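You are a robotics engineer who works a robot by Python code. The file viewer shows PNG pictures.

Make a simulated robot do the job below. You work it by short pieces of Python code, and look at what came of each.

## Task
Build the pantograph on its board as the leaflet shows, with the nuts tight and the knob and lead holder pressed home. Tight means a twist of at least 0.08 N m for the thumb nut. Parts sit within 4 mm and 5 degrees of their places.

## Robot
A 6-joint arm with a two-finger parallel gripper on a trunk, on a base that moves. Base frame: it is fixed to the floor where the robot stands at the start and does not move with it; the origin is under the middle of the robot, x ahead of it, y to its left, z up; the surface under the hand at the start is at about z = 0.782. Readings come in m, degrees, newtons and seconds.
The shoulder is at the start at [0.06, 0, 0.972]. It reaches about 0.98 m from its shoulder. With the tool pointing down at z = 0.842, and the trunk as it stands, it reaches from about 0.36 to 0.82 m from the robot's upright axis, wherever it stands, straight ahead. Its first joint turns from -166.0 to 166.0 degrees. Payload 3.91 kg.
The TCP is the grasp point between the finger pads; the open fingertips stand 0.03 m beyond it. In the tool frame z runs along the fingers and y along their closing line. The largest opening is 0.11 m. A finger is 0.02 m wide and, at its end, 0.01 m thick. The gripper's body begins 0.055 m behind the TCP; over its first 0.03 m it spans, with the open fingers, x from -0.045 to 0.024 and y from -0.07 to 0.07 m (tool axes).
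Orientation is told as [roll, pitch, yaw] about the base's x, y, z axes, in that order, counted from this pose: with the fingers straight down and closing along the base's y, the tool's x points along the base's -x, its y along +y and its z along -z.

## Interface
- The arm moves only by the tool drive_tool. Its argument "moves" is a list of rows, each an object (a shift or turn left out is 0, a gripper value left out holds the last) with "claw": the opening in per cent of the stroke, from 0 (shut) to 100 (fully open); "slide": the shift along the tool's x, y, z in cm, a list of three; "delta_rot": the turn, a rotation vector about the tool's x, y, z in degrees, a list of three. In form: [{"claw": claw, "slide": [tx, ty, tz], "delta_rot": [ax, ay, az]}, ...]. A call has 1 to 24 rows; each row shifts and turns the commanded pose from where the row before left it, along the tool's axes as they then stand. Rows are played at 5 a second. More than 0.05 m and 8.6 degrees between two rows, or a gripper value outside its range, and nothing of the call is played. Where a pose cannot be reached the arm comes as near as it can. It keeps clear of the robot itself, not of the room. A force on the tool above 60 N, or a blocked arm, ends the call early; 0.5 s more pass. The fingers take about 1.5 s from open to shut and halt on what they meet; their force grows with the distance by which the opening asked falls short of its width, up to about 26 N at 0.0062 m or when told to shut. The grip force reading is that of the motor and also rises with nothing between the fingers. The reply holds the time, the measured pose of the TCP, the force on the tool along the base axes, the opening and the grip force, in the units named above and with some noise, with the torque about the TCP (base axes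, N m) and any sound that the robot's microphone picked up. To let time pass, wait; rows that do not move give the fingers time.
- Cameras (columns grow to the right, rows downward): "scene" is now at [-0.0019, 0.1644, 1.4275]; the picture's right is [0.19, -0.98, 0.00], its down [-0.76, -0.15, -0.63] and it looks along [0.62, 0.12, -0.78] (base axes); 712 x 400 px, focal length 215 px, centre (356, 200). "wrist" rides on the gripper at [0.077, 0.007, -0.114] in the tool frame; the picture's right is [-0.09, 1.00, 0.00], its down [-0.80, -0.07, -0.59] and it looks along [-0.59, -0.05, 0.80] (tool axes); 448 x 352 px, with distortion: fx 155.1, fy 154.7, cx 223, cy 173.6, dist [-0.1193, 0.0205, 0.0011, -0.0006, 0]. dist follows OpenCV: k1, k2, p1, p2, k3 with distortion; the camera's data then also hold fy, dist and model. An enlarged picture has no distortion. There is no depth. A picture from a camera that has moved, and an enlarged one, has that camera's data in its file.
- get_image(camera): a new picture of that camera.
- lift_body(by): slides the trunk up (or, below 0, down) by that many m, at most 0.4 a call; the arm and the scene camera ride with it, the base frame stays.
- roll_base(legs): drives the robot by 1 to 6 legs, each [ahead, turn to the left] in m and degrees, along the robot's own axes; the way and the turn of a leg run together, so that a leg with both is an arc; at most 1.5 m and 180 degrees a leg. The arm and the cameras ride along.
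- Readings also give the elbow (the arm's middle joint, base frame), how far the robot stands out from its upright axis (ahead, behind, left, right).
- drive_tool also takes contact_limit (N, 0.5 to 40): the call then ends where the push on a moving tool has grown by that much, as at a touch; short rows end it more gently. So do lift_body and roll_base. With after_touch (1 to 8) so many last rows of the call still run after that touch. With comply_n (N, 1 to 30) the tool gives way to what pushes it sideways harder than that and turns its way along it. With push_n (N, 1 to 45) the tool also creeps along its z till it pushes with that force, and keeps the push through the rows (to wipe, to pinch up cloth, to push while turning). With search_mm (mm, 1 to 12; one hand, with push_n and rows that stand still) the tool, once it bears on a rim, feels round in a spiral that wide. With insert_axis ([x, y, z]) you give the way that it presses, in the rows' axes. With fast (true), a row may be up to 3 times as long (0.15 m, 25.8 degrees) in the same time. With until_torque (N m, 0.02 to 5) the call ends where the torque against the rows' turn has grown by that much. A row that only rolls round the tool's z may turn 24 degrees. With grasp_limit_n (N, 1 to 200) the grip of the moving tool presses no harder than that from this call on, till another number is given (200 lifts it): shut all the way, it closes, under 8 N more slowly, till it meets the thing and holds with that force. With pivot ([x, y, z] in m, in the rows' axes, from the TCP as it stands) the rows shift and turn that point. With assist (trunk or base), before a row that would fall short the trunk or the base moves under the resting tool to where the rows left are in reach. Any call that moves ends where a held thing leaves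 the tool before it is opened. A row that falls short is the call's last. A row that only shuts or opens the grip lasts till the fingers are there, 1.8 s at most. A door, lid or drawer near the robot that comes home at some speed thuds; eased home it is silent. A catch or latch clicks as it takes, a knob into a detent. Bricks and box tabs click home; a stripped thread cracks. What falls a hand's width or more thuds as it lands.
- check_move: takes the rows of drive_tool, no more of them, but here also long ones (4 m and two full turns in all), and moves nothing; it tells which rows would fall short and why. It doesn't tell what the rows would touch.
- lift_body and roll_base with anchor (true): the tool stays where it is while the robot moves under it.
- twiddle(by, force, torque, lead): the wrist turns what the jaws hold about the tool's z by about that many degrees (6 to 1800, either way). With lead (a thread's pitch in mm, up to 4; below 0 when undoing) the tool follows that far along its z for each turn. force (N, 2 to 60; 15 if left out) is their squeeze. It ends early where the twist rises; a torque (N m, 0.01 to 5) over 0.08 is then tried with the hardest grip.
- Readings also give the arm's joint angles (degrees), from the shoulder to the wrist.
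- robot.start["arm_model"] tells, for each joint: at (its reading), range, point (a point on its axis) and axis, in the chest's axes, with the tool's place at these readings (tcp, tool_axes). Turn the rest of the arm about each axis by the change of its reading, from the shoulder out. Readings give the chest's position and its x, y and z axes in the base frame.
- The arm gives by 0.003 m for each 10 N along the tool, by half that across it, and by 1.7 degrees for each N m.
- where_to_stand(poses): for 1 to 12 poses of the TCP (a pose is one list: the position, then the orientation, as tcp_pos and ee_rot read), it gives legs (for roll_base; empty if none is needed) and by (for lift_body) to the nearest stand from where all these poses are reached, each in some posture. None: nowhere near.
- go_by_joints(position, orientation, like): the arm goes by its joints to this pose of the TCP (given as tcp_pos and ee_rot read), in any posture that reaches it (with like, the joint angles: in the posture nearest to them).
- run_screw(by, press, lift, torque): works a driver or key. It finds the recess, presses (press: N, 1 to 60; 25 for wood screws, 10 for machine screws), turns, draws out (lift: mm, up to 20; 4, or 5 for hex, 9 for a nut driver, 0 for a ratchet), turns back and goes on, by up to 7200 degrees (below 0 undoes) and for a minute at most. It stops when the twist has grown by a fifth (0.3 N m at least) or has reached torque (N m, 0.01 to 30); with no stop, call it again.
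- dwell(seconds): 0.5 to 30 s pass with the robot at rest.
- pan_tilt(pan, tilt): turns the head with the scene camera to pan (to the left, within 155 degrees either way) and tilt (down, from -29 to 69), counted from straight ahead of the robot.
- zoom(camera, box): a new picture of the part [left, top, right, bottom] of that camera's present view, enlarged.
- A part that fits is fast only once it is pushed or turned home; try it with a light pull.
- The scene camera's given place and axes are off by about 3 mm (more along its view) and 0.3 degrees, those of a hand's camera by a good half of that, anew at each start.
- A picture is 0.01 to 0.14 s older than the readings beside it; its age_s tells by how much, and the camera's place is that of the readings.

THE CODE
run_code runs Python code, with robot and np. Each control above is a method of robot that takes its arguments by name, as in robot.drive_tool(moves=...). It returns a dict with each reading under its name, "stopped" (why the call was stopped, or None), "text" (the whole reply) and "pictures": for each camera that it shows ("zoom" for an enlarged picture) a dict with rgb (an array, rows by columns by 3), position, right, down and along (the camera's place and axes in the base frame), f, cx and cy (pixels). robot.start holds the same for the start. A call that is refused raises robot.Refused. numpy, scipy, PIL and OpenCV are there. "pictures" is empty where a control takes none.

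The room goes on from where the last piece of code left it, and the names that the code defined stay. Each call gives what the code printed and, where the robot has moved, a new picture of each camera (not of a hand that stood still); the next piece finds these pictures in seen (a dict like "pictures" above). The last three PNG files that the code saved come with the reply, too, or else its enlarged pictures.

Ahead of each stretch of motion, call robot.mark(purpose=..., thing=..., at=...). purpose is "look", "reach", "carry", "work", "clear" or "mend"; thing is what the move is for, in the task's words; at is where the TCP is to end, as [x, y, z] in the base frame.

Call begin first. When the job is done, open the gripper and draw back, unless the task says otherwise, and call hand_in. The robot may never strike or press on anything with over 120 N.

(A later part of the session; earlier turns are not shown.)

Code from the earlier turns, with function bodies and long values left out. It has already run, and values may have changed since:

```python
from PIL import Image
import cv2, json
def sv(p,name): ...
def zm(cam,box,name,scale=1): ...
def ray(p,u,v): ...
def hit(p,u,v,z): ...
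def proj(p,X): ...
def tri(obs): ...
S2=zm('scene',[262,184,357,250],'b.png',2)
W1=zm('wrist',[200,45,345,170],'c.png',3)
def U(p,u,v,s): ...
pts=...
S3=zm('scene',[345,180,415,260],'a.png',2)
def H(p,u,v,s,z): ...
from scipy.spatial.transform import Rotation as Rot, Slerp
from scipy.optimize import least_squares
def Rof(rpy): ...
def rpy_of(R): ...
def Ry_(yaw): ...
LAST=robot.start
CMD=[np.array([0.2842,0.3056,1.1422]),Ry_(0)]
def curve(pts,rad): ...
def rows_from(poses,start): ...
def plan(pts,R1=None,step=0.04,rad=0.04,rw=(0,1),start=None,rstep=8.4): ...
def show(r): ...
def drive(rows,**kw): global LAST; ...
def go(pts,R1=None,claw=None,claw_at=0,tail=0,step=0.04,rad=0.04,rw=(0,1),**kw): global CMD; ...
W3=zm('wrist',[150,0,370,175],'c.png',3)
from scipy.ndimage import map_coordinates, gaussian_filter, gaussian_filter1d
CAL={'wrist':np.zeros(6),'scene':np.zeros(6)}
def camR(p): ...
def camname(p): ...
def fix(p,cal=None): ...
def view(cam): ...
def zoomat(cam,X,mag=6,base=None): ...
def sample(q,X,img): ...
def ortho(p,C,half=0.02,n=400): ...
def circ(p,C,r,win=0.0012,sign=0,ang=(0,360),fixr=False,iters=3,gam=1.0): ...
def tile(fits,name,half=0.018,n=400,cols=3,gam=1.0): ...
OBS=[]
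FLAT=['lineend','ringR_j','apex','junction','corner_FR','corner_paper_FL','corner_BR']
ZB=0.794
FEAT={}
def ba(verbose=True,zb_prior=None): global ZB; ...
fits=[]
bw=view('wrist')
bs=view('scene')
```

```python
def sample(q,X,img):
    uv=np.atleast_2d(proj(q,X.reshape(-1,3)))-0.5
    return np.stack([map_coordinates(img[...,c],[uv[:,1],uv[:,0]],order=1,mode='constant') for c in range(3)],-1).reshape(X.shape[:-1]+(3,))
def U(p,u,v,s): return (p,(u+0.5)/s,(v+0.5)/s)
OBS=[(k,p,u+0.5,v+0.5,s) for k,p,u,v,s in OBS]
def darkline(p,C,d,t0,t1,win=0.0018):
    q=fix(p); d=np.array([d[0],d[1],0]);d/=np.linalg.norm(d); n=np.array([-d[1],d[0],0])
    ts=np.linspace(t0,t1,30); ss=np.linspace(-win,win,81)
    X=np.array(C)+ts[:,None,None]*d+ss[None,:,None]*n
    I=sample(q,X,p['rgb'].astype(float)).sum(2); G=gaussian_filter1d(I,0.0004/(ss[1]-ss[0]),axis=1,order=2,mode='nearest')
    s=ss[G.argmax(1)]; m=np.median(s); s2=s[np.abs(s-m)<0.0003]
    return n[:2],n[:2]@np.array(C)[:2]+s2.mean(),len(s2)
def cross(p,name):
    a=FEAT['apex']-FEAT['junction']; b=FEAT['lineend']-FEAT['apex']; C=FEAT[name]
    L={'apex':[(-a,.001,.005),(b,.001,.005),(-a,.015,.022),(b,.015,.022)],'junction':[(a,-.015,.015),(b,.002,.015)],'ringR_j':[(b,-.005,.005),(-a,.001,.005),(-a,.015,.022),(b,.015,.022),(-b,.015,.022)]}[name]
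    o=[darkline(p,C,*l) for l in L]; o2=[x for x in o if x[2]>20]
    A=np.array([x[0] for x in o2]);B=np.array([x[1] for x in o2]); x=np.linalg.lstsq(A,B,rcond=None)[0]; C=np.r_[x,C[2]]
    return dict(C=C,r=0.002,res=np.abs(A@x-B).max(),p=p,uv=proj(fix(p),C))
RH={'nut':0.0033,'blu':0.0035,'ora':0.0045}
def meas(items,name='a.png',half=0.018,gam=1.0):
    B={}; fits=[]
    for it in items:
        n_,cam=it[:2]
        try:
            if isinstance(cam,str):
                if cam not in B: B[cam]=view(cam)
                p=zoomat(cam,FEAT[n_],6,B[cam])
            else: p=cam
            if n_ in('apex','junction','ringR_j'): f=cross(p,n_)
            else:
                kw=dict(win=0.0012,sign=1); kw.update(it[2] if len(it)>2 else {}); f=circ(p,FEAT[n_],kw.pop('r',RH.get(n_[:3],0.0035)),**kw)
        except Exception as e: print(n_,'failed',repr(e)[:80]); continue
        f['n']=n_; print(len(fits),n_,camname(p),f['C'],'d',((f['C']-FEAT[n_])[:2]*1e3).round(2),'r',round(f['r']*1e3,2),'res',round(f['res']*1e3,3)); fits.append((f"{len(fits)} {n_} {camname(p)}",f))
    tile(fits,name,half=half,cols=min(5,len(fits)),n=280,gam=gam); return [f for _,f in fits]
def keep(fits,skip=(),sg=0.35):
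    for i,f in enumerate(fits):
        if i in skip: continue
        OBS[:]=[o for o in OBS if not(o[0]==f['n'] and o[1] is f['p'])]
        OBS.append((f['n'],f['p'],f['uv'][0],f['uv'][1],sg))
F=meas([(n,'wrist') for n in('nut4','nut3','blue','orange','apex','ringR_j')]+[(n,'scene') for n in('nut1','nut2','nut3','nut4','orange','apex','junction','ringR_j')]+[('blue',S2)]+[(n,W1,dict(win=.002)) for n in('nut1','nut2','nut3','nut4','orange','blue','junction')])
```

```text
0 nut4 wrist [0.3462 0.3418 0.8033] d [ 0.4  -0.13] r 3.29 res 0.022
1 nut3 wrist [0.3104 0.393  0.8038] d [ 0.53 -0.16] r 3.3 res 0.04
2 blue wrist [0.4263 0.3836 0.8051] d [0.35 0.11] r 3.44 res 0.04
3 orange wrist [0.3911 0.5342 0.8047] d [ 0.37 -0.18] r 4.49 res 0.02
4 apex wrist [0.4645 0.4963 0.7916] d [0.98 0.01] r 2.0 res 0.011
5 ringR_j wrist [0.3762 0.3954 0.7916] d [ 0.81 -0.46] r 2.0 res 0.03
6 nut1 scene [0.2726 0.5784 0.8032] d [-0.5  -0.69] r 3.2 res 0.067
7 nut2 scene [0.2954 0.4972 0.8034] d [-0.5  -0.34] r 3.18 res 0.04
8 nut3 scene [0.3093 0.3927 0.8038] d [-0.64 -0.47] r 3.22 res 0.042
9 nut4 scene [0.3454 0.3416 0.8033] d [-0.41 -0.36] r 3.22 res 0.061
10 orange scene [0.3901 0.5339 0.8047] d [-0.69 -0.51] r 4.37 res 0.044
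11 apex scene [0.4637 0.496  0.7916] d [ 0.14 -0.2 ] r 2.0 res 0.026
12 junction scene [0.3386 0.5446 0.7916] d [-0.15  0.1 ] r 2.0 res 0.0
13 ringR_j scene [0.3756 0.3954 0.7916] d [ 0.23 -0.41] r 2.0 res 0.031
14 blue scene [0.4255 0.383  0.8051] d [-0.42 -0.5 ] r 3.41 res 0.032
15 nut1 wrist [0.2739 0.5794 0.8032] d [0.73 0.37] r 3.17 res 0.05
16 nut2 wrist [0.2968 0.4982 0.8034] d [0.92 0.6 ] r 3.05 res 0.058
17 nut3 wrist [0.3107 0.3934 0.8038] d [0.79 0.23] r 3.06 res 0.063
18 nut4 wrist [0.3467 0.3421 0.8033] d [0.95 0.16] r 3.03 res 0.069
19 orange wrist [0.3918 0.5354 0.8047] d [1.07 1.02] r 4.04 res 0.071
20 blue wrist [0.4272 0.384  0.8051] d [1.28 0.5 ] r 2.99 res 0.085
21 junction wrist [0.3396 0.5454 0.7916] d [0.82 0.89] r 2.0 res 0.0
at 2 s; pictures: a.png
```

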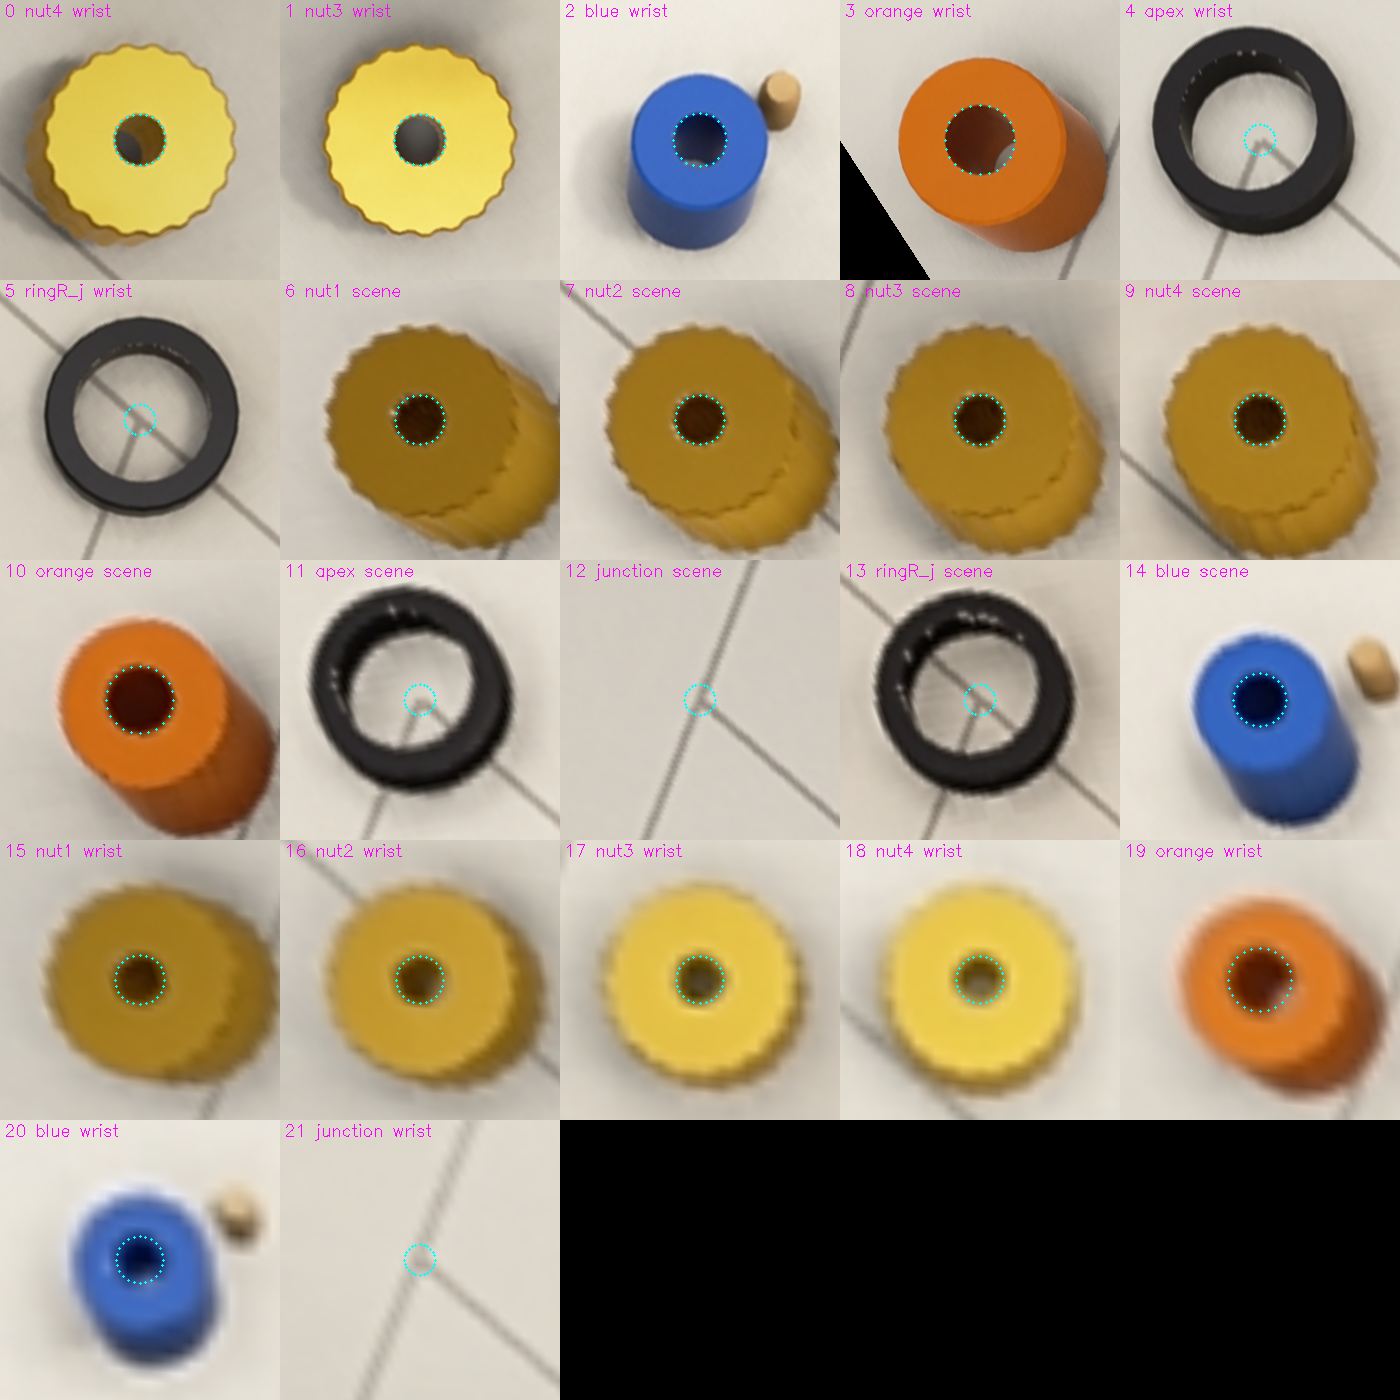

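```python
OBS=[o for o in OBS if o[0] not in('nut1','nut2','nut3','nut4','orange','blue','apex','junction','ringR_j')]
OBS=[(k,p,u,v,1.5 if k=='knob' else s) for k,p,u,v,s in OBS]
keep(F); ba()
LOG=[(robot.start,robot.start['pictures']['wrist']),(LAST,bw)]
def handeye():
    global HE
    T=[];Q=[]
    for r_,p in LOG:
        R=Rof(r_['ee_rot']); T.append(R.T@(np.array(p['position'])-r_['tcp_pos'])); Q.append(R.T@camR(p))
    Qm=Rot.from_matrix(np.array(Q)).mean().as_matrix()
    T=[ (camR(p)@Qm.T).T@(np.array(p['position'])-r_['tcp_pos']) for r_,p in LOG]
    HE=(np.mean(T,0),Qm); print('HE',HE[0],np.std(T,0),len(T),'rot sd',np.std([Rot.from_matrix(q@Qm.T).as_rotvec(degrees=True) for q in Q],0))
def toolpose(p):
    R=camR(p)@HE[1].T; return np.array(p['position'])-R@HE[0],R
handeye(); print(HE[1].T)
def drawtool(p,w,name,s=3,tp=None):
    t,R=tp or toolpose(p); im=np.ascontiguousarray(cv2.resize(p['rgb'],None,fx=s,fy=s,interpolation=cv2.INTER_CUBIC)); im=(255*(im/255.)**0.6).astype(np.uint8)
    for sy in(-1,1):
        c=[t+R@np.array([x,sy*y,0.03]) for x,y in[(0.01,w/2),(0.01,w/2+.01),(-0.01,w/2+.01),(-0.01,w/2)]]
        cv2.polylines(im,[(proj(fix(p),c)*s).round().astype(np.int32)],True,(255,0,255),1)
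    Image.fromarray(im).save(name)
Wf=robot.zoom(camera='wrist',box=[175,125,270,195])['pictures']['zoom']; drawtool(Wf,0.0423,'a.png')
drawtool(W1,0.1101,'b.png')
p=zoomat('scene',CMD[0],8); drawtool(p,0.0423,'c.png',2,toolpose(bw))
```

```text
wrist [ 1.2635  0.6555 -1.7892] [-0.0154  0.0436  0.017 ] sd [0.9592 1.5188 2.1851] [0.1245 0.1314 0.1425]
scene [2.0913 2.046  5.8724] [-0.2263  0.1021  0.0422]
ZB 0.7916 0.0024
rms 0.29 worst [('knob', 'wrist', np.int64(5), np.float64(1.2)), ('lead_top', 'wrist', np.int64(9), np.float64(0.9)), ('corner_FR', 'wrist', np.int64(15), np.float64(0.8)), ('corner_paper_FL', 'wrist', np.int64(3), np.float64(0.7)), ('corner_FR', 'wrist', np.int64(14), np.float64(0.6))]
  apex [0.4644 0.4972 0.7916] [0.91 1.15 2.45]
  blue [0.427  0.3844 0.8037] [0.75 0.8  2.45]
  corner_BR [0.536  0.3254 0.7916] [1.25 1.01 2.45]
  corner_FR [0.2657 0.2587 0.7916] [0.71 0.75 2.45]
  corner_paper_FL [0.1774 0.6161 0.7916] [1.18 1.42 2.45]
  junction [0.339  0.5457 0.7916] [0.89 1.18 2.45]
  knob [0.4106 0.4712 0.8073] [2.99 2.16 5.55]
  lead_top [0.4001 0.3094 0.8727] [2.2  0.91 3.87]
  lineend [0.2879 0.295  0.7916] [0.68 0.73 2.45]
  nut1 [0.2732 0.58   0.8023] [1.09 1.63 3.03]
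  nut2 [0.2963 0.4989 0.8021] [1.03 1.28 2.97]
  nut3 [0.3103 0.3939 0.8025] [0.65 0.8  2.41]
  nut4 [0.3462 0.3424 0.8026] [0.61 0.7  2.4 ]
  orange [0.3917 0.5362 0.8029] [1.02 1.28 2.83]
  peg5 [0.4356 0.3719 0.7993] [2.87 1.49 4.83]
  post_top [0.213  0.5934 0.8227] [1.16 1.98 3.3 ]
  ringR_j [0.3761 0.3962 0.7916] [0.65 0.8  2.45]
HE [ 0.0779  0.0069 -0.1143] [0.     0.0008 0.0006] 2 rot sd [0.0392 0.1594 0.0254]
[[-0.0869  0.9962  0.0024]
 [-0.8011 -0.0685 -0.5947]
 [-0.5922 -0.0536  0.804 ]]
at 2 s; pictures: a.png, b.png, c.png
```

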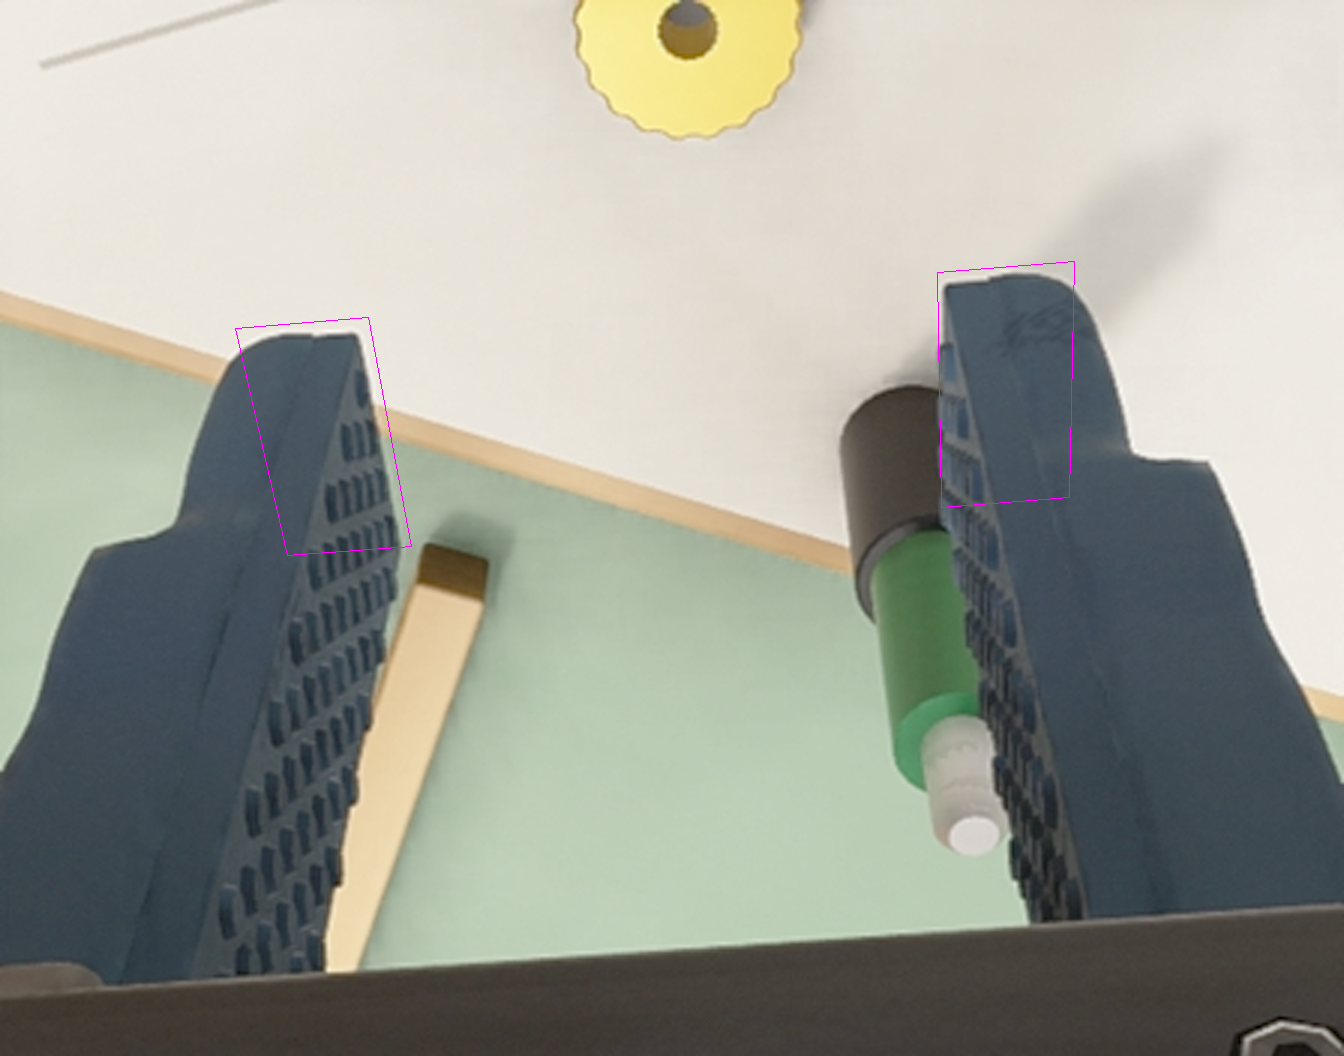

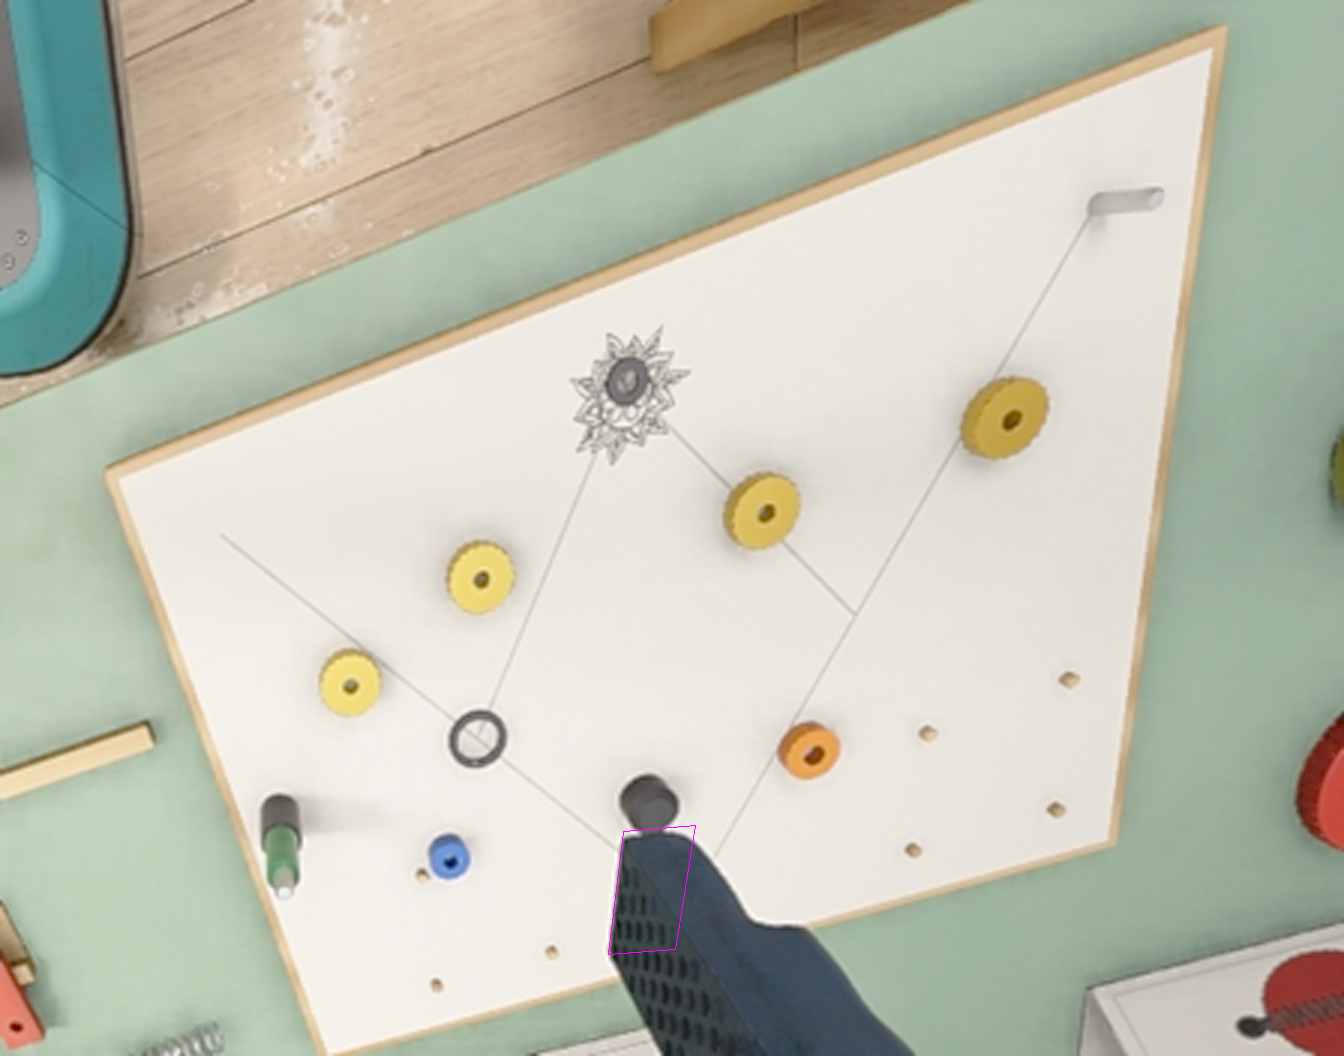

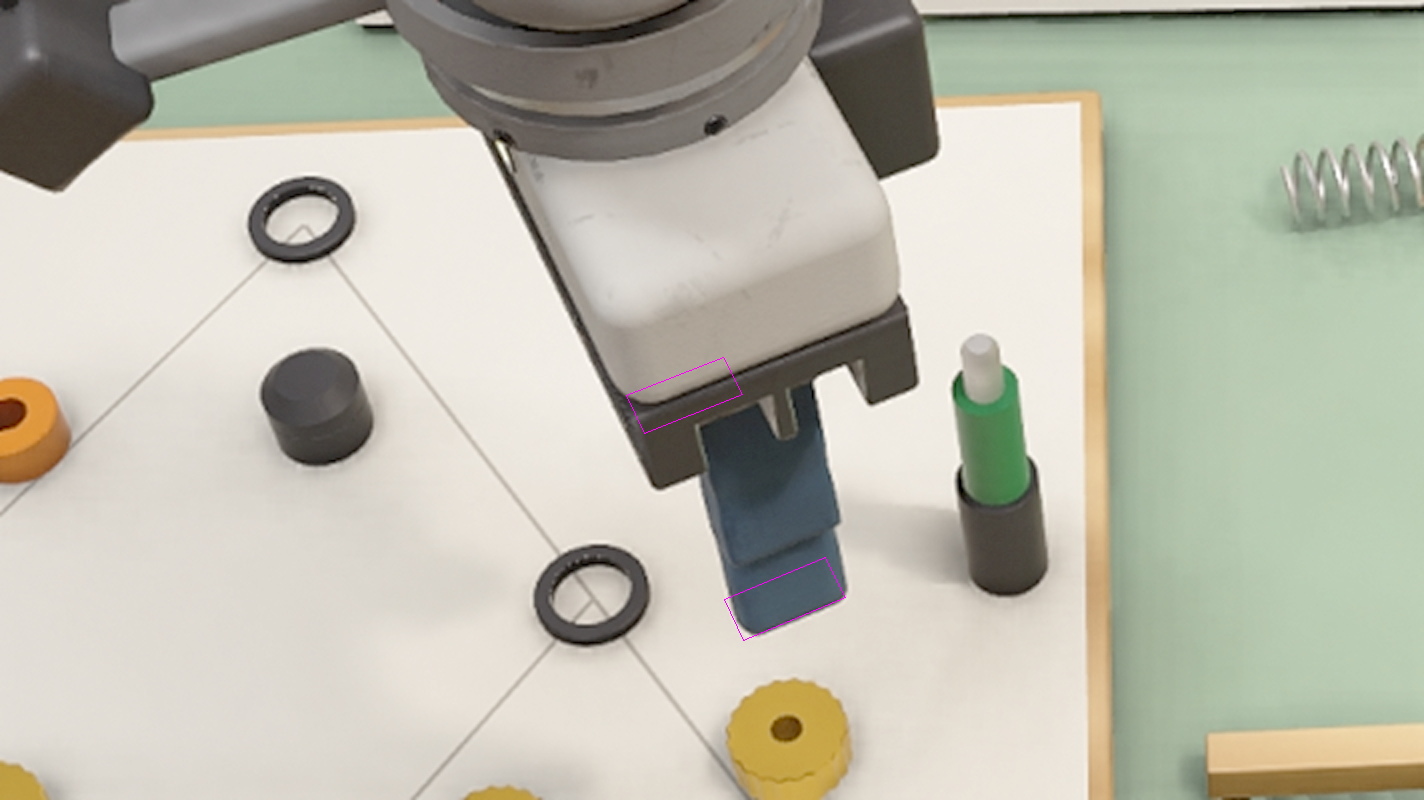

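```python
def here(log=True):
    global bw
    bw=view('wrist')
    if log and not any(x[0] is LAST for x in LOG): LOG.append((LAST,bw))
    t,R=toolpose(bw); print('   true',t,rpy_of(R).round(2),'err mm',((t-CMD[0])*1e3).round(2)); return t,R
N=FEAT['nut4']
robot.mark(purpose='reach',thing='thumb nut lying where the long red bar goes',at=[N[0],N[1],0.8245])
r=go([[N[0],N[1],0.8245]],step=0.025,tail=1); here(); handeye()
F=meas([(n,'wrist') for n in('nut4','nut3','blue','ringR_j','apex')])
p=zoomat('scene',FEAT['nut4'],10); drawtool(p,0.0423,'c.png',2,toolpose(bw))
```

```text
t 3.7 stop None | tcp [0.3449, 0.3428, 0.8242] [-0.3, -0.1, -51.9] | F [-1.2, -1.5, 0.4] T [0.04, -0.01, -0.01] | w 0.0426 g 0.7 | j [-50.2, 25.9, 0.0, 120.3, 0.0, 34.1, 102.1]
   cmd [0.3462 0.3424 0.8245] [  0.   0. -52.] rows 6
   true [0.3462 0.3426 0.8242] [ -0.07  -0.06 -51.99] err mm [-0.01  0.12 -0.28]
HE [ 0.0775  0.0071 -0.1143] [0.0004 0.0008 0.0005] 3 rot sd [0.1121 0.1315 0.0489]
0 nut4 wrist [0.3453 0.3423 0.8026] d [-0.91 -0.19] r 3.51 res 0.164
1 nut3 wrist [0.3109 0.3947 0.8025] d [0.59 0.84] r 3.34 res 0.043
2 blue wrist [0.427  0.3851 0.8037] d [0.01 0.68] r 3.5 res 0.001
3 ringR_j wrist [0.3765 0.3969 0.7916] d [0.43 0.67] r 2.0 res 0.037
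4 apex wrist [0.4646 0.4975 0.7916] d [0.21 0.3 ] r 2.0 res 0.011
at 4 s; pictures: scene, wrist, a.png, c.png
```

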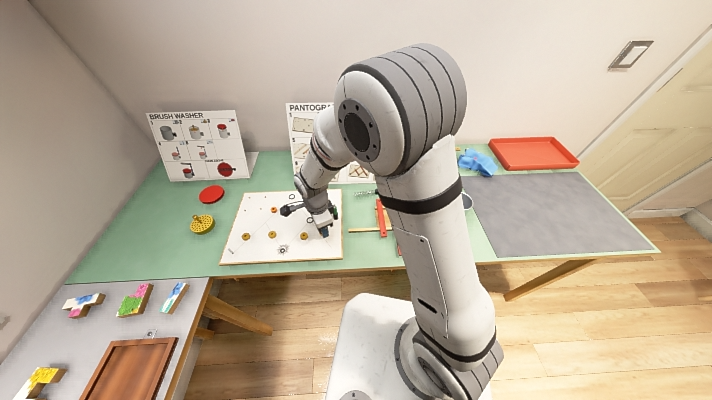

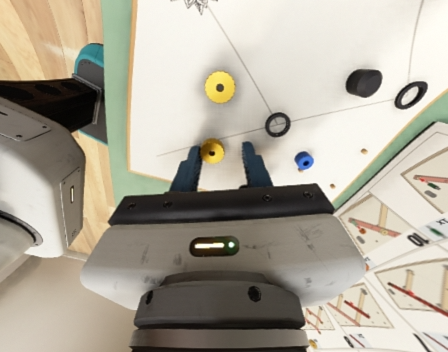

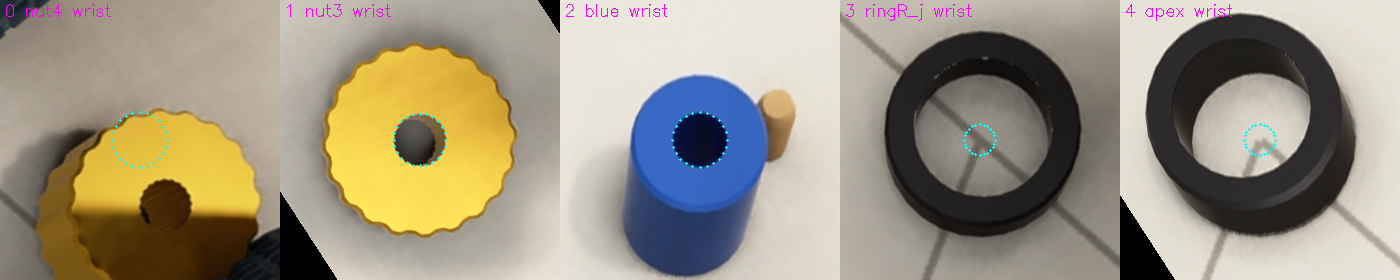

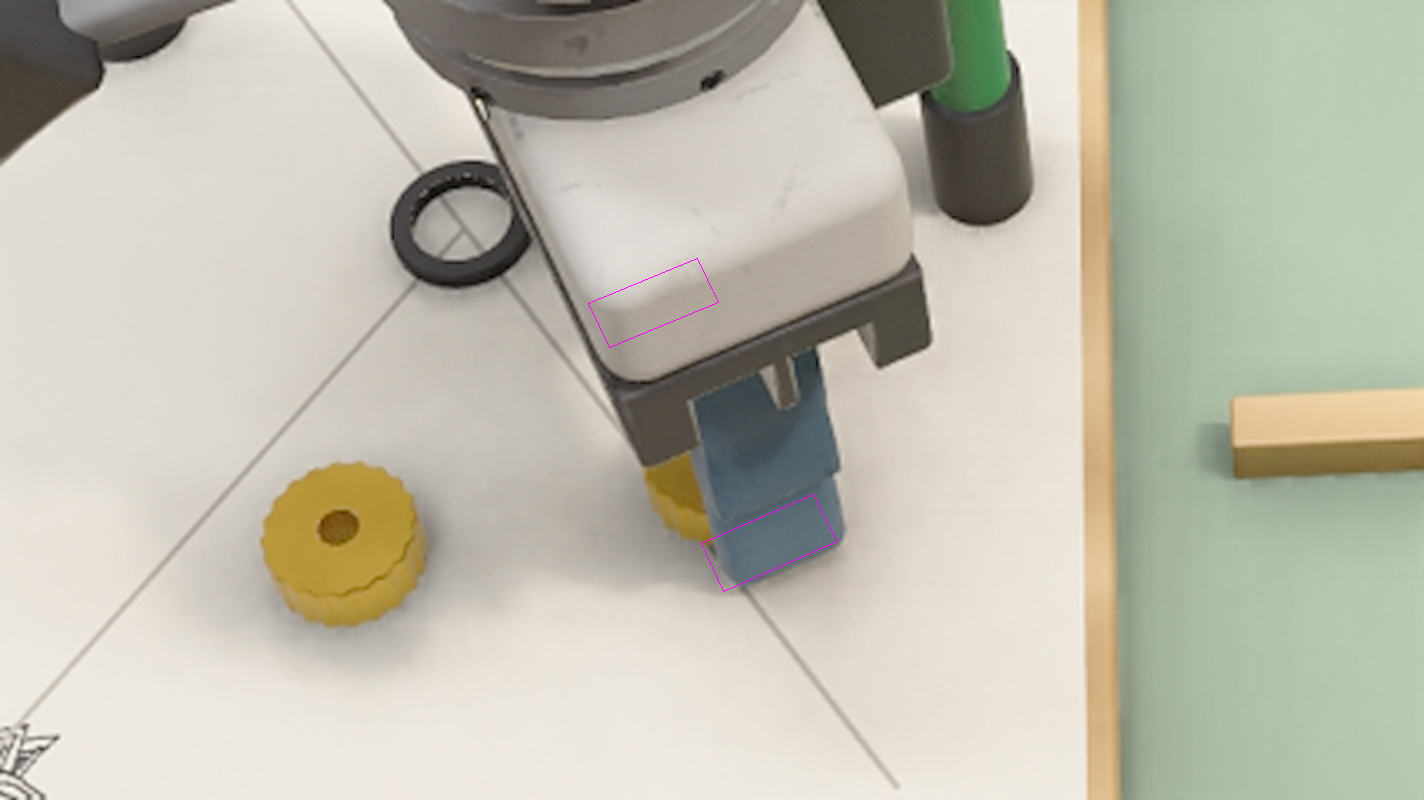

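```python
keep(F,skip=(0,)); ba(verbose=['nut4','blue','nut3','post_top'])
Wf=robot.zoom(camera='wrist',box=[175,115,270,190])['pictures']['zoom']; drawtool(Wf,0.0423,'a.png')
print(LAST['text'])
```

```text
wrist [-1.8842  0.3101 -2.7447] [0.1326 0.3819 0.2851] sd [0.5951 1.4366 1.9718] [0.0327 0.1249 0.1629]
scene [3.06   3.7823 2.5326] [-0.1901  0.0145  0.2372]
ZB 0.7923 0.0024
rms 0.57 worst [('nut3', 'wrist', np.int64(19), np.float64(2.9)), ('apex', 'wrist', np.int64(22), np.float64(1.5)), ('blue', 'scene', np.int64(32), np.float64(1.3)), ('lineend', 'wrist', np.int64(12), np.float64(1.3)), ('apex', 'scene', np.int64(29), np.float64(1.3))]
  blue [0.4255 0.3847 0.8038] [0.53 0.46 2.4 ]
  nut3 [0.3084 0.3945 0.8028] [0.55 0.38 2.4 ]
  nut4 [0.3442 0.3429 0.803 ] [0.39 0.35 2.4 ]
  post_top [0.2111 0.5947 0.8239] [1.32 1.59 3.17]
time_s: 3.7
tcp_pos: [0.3449, 0.3428, 0.8242]
ee_rot: [-0.3, -0.1, -51.9]
contact_force: [-1.2, -1.5, 0.4]
ft_torque: [0.04, -0.01, -0.01]
width: 0.0426
grasp_force: 0.7
joint angles: [-50.2, 25.9, 0.0, 120.3, 0.0, 34.1, 102.1]
elbow: [0.195, 0.1594, 1.3162]
joints allow a turn about the tool's z of: [70.0, -270.0]
trunk travel left (down, up): [-0.397, 0.213]
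robot x, y, heading: [-0.0003, 0.0027, -0.1]
stands out: [0.404, 0.26, 0.434, 0.263]
chest position: [-0.0, -0.0003, 0.9714]
chest axes: [[1.0, 0.0, -0.0001], [0.0, 1.0, -0.0001], [0.0001, 0.0001, 1.0]]
head pan, tilt: [10.8, 51.1]
at 4 s; pictures: a.png
```

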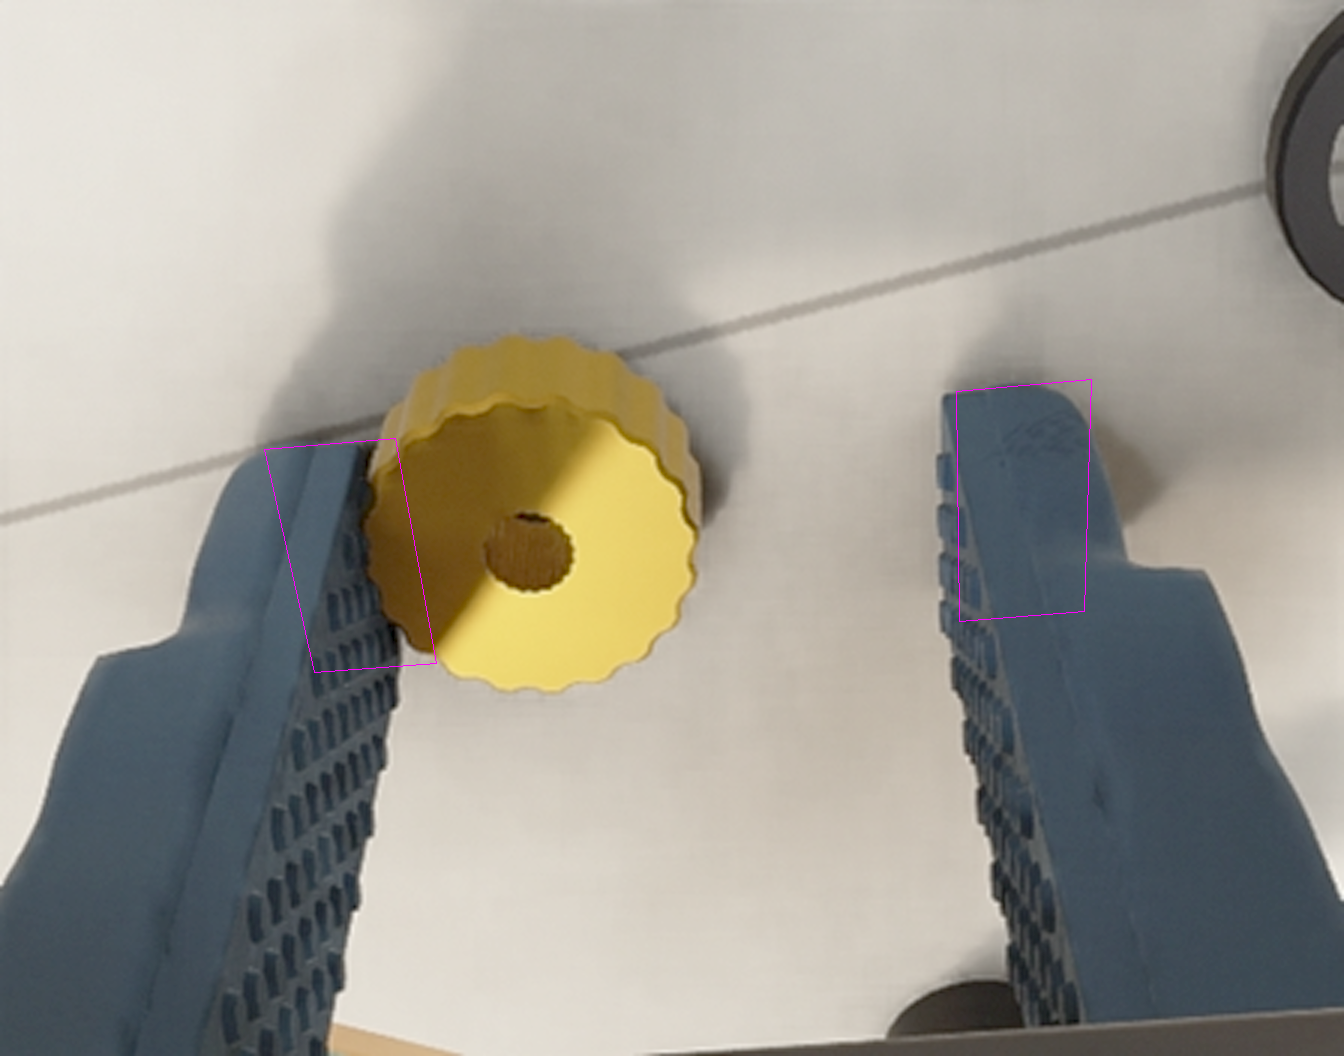

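```python
LAST=robot.dwell(seconds=0.5); show(LAST); here()
OBS=OBS[:-4]; ba(verbose=False)
FEAT['nut4b']=np.array([0.337,0.339,0.8026])
F=meas([('nut4b','wrist',dict(win=.002))]+[(n,'wrist') for n in('nut3','blue','ringR_j','apex')]+[(n,'scene') for n in('nut1','nut2','nut3','orange','apex','junction')])
```

```text
t 4.2 stop None | tcp [0.3449, 0.3428, 0.8243] [-0.3, -0.1, -51.9] | F [-0.3, -0.1, -0.5] T [0.03, -0.03, 0.01] | w 0.0426 g 0.3 | j [-50.2, 25.8, 0.0, 120.3, 0.0, 34.1, 102.2]
   true [0.3458 0.3426 0.8244] [ -0.11  -0.08 -51.97] err mm [-0.36  0.14 -0.09]
wrist [ 1.2635  0.6555 -1.7892] [-0.0154  0.0436  0.017 ] sd [0.9592 1.5188 2.1851] [0.1245 0.1314 0.1425]
scene [2.0913 2.046  5.8724] [-0.2263  0.1021  0.0422]
ZB 0.7916 0.0024
rms 0.29 worst [('knob', 'wrist', np.int64(5), np.float64(1.2)), ('lead_top', 'wrist', np.int64(9), np.float64(0.9)), ('corner_FR', 'wrist', np.int64(15), np.float64(0.8)), ('corner_paper_FL', 'wrist', np.int64(3), np.float64(0.7)), ('corner_FR', 'wrist', np.int64(14), np.float64(0.6))]
0 nut4b wrist [0.3369 0.3388 0.8026] d [-0.09 -0.2 ] r 3.34 res 0.034
1 nut3 wrist [0.3109 0.3947 0.8025] d [0.58 0.83] r 3.34 res 0.041
2 blue wrist [0.427  0.3851 0.8037] d [0.03 0.71] r 3.5 res 0.01
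3 ringR_j wrist [0.3765 0.3969 0.7916] d [0.44 0.64] r 2.0 res 0.032
4 apex wrist [0.4646 0.4975 0.7916] d [0.22 0.29] r 2.0 res 0.009
5 nut1 scene [0.2733 0.58   0.8023] d [ 0.09 -0.06] r 3.2 res 0.079
6 nut2 scene [0.2964 0.4989 0.8021] d [ 0.15 -0.  ] r 3.2 res 0.041
7 nut3 scene [0.3104 0.3939 0.8025] d [0.1  0.05] r 3.24 res 0.04
8 orange scene [0.3918 0.5361 0.8029] d [ 0.11 -0.11] r 4.38 res 0.04
9 apex scene [0.4645 0.4971 0.7916] d [ 0.1  -0.05] r 2.0 res 0.032
10 junction scene [0.3392 0.5457 0.7916] d [0.19 0.01] r 2.0 res 0.0
at 4 s; pictures: scene, wrist, a.png
```

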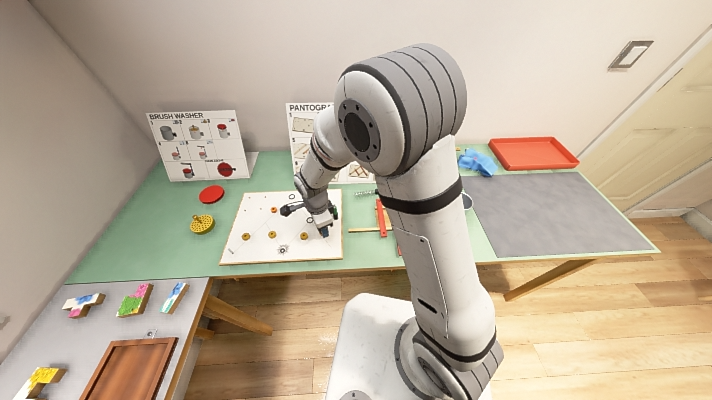

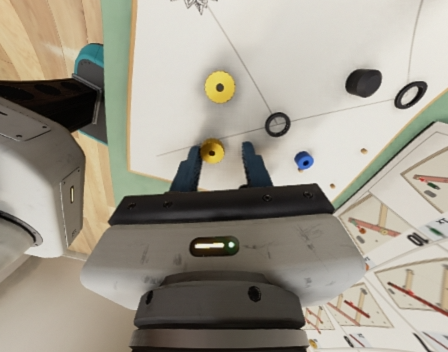

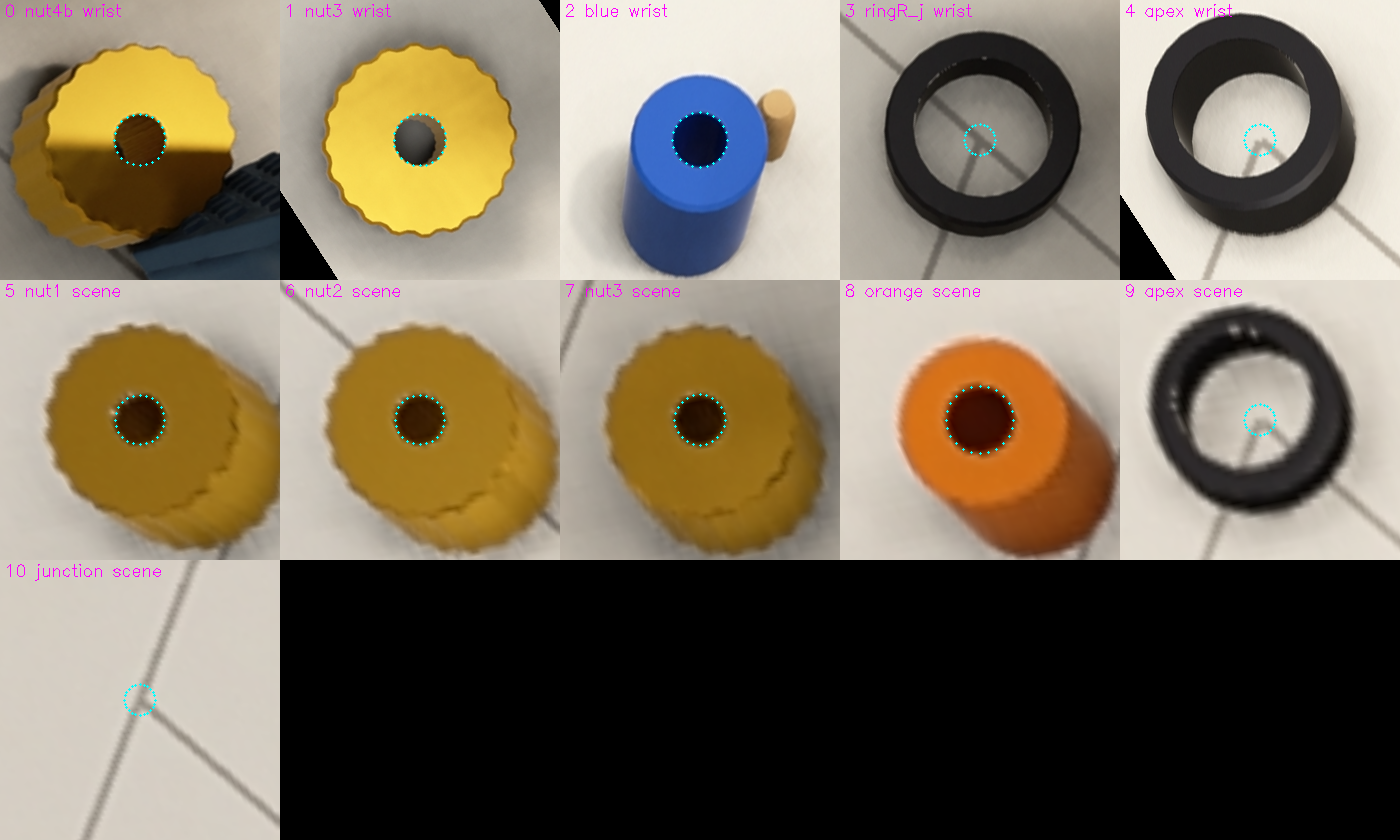

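```python
keep(F,skip=(0,5,6,7,8,9,10))
N=F[0]['C']-np.array([0.0005,0.0007,0])
robot.mark(purpose='reach',thing='thumb nut lying where the long red bar goes',at=[N[0],N[1],0.8245])
def grip(pts=None,w=0.0,R1=None,step=0.01,**kw):
    global CMD
    rows=[]
    if pts is not None:
        poses=plan(pts,R1,step); rows=rows_from(poses,CMD); CMD=list(poses[-1])
    return drive(rows+[{'claw':float(w/0.11*100)}],**kw)
r=grip([[N[0],N[1],0.8245]],step=0.006); here()
FEAT['nut4b']=N
F=meas([('nut4b','wrist',dict(win=.002))]+[(n,'wrist') for n in('nut3','blue','ringR_j','apex')])
Wf=robot.zoom(camera='wrist',box=[175,115,270,190])['pictures']['zoom']; drawtool(Wf,r['width'],'b.png',2)
```

```text
t 5.6 stop None | tcp [0.3355, 0.338, 0.8245] [-0.3, -0.1, -51.9] | F [0.1, -0.3, 1.0] T [-0.02, 0.0, -0.04] | w 0.0225 g 25.5 | j [-50.8, 24.9, 0.0, 121.9, -0.1, 33.4, 102.8]
   true [0.3361 0.3373 0.824 ] [ -0.12  -0.15 -51.9 ] err mm [-0.26 -0.79 -0.49]
0 nut4b wrist [0.3359 0.3378 0.8026] d [-0.53 -0.27] r 3.31 res 0.039
1 nut3 wrist [0.31   0.3935 0.8025] d [-0.27 -0.36] r 3.33 res 0.05
2 blue wrist [0.4255 0.3841 0.8037] d [-1.49 -0.22] r 3.48 res 0.003
3 ringR_j wrist [0.3753 0.3958 0.7916] d [-0.78 -0.45] r 2.0 res 0.011
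4 apex wrist [0.4628 0.4959 0.7916] d [-1.58 -1.27] r 2.0 res 0.009
at 6 s; pictures: scene, wrist, a.png, b.png
```

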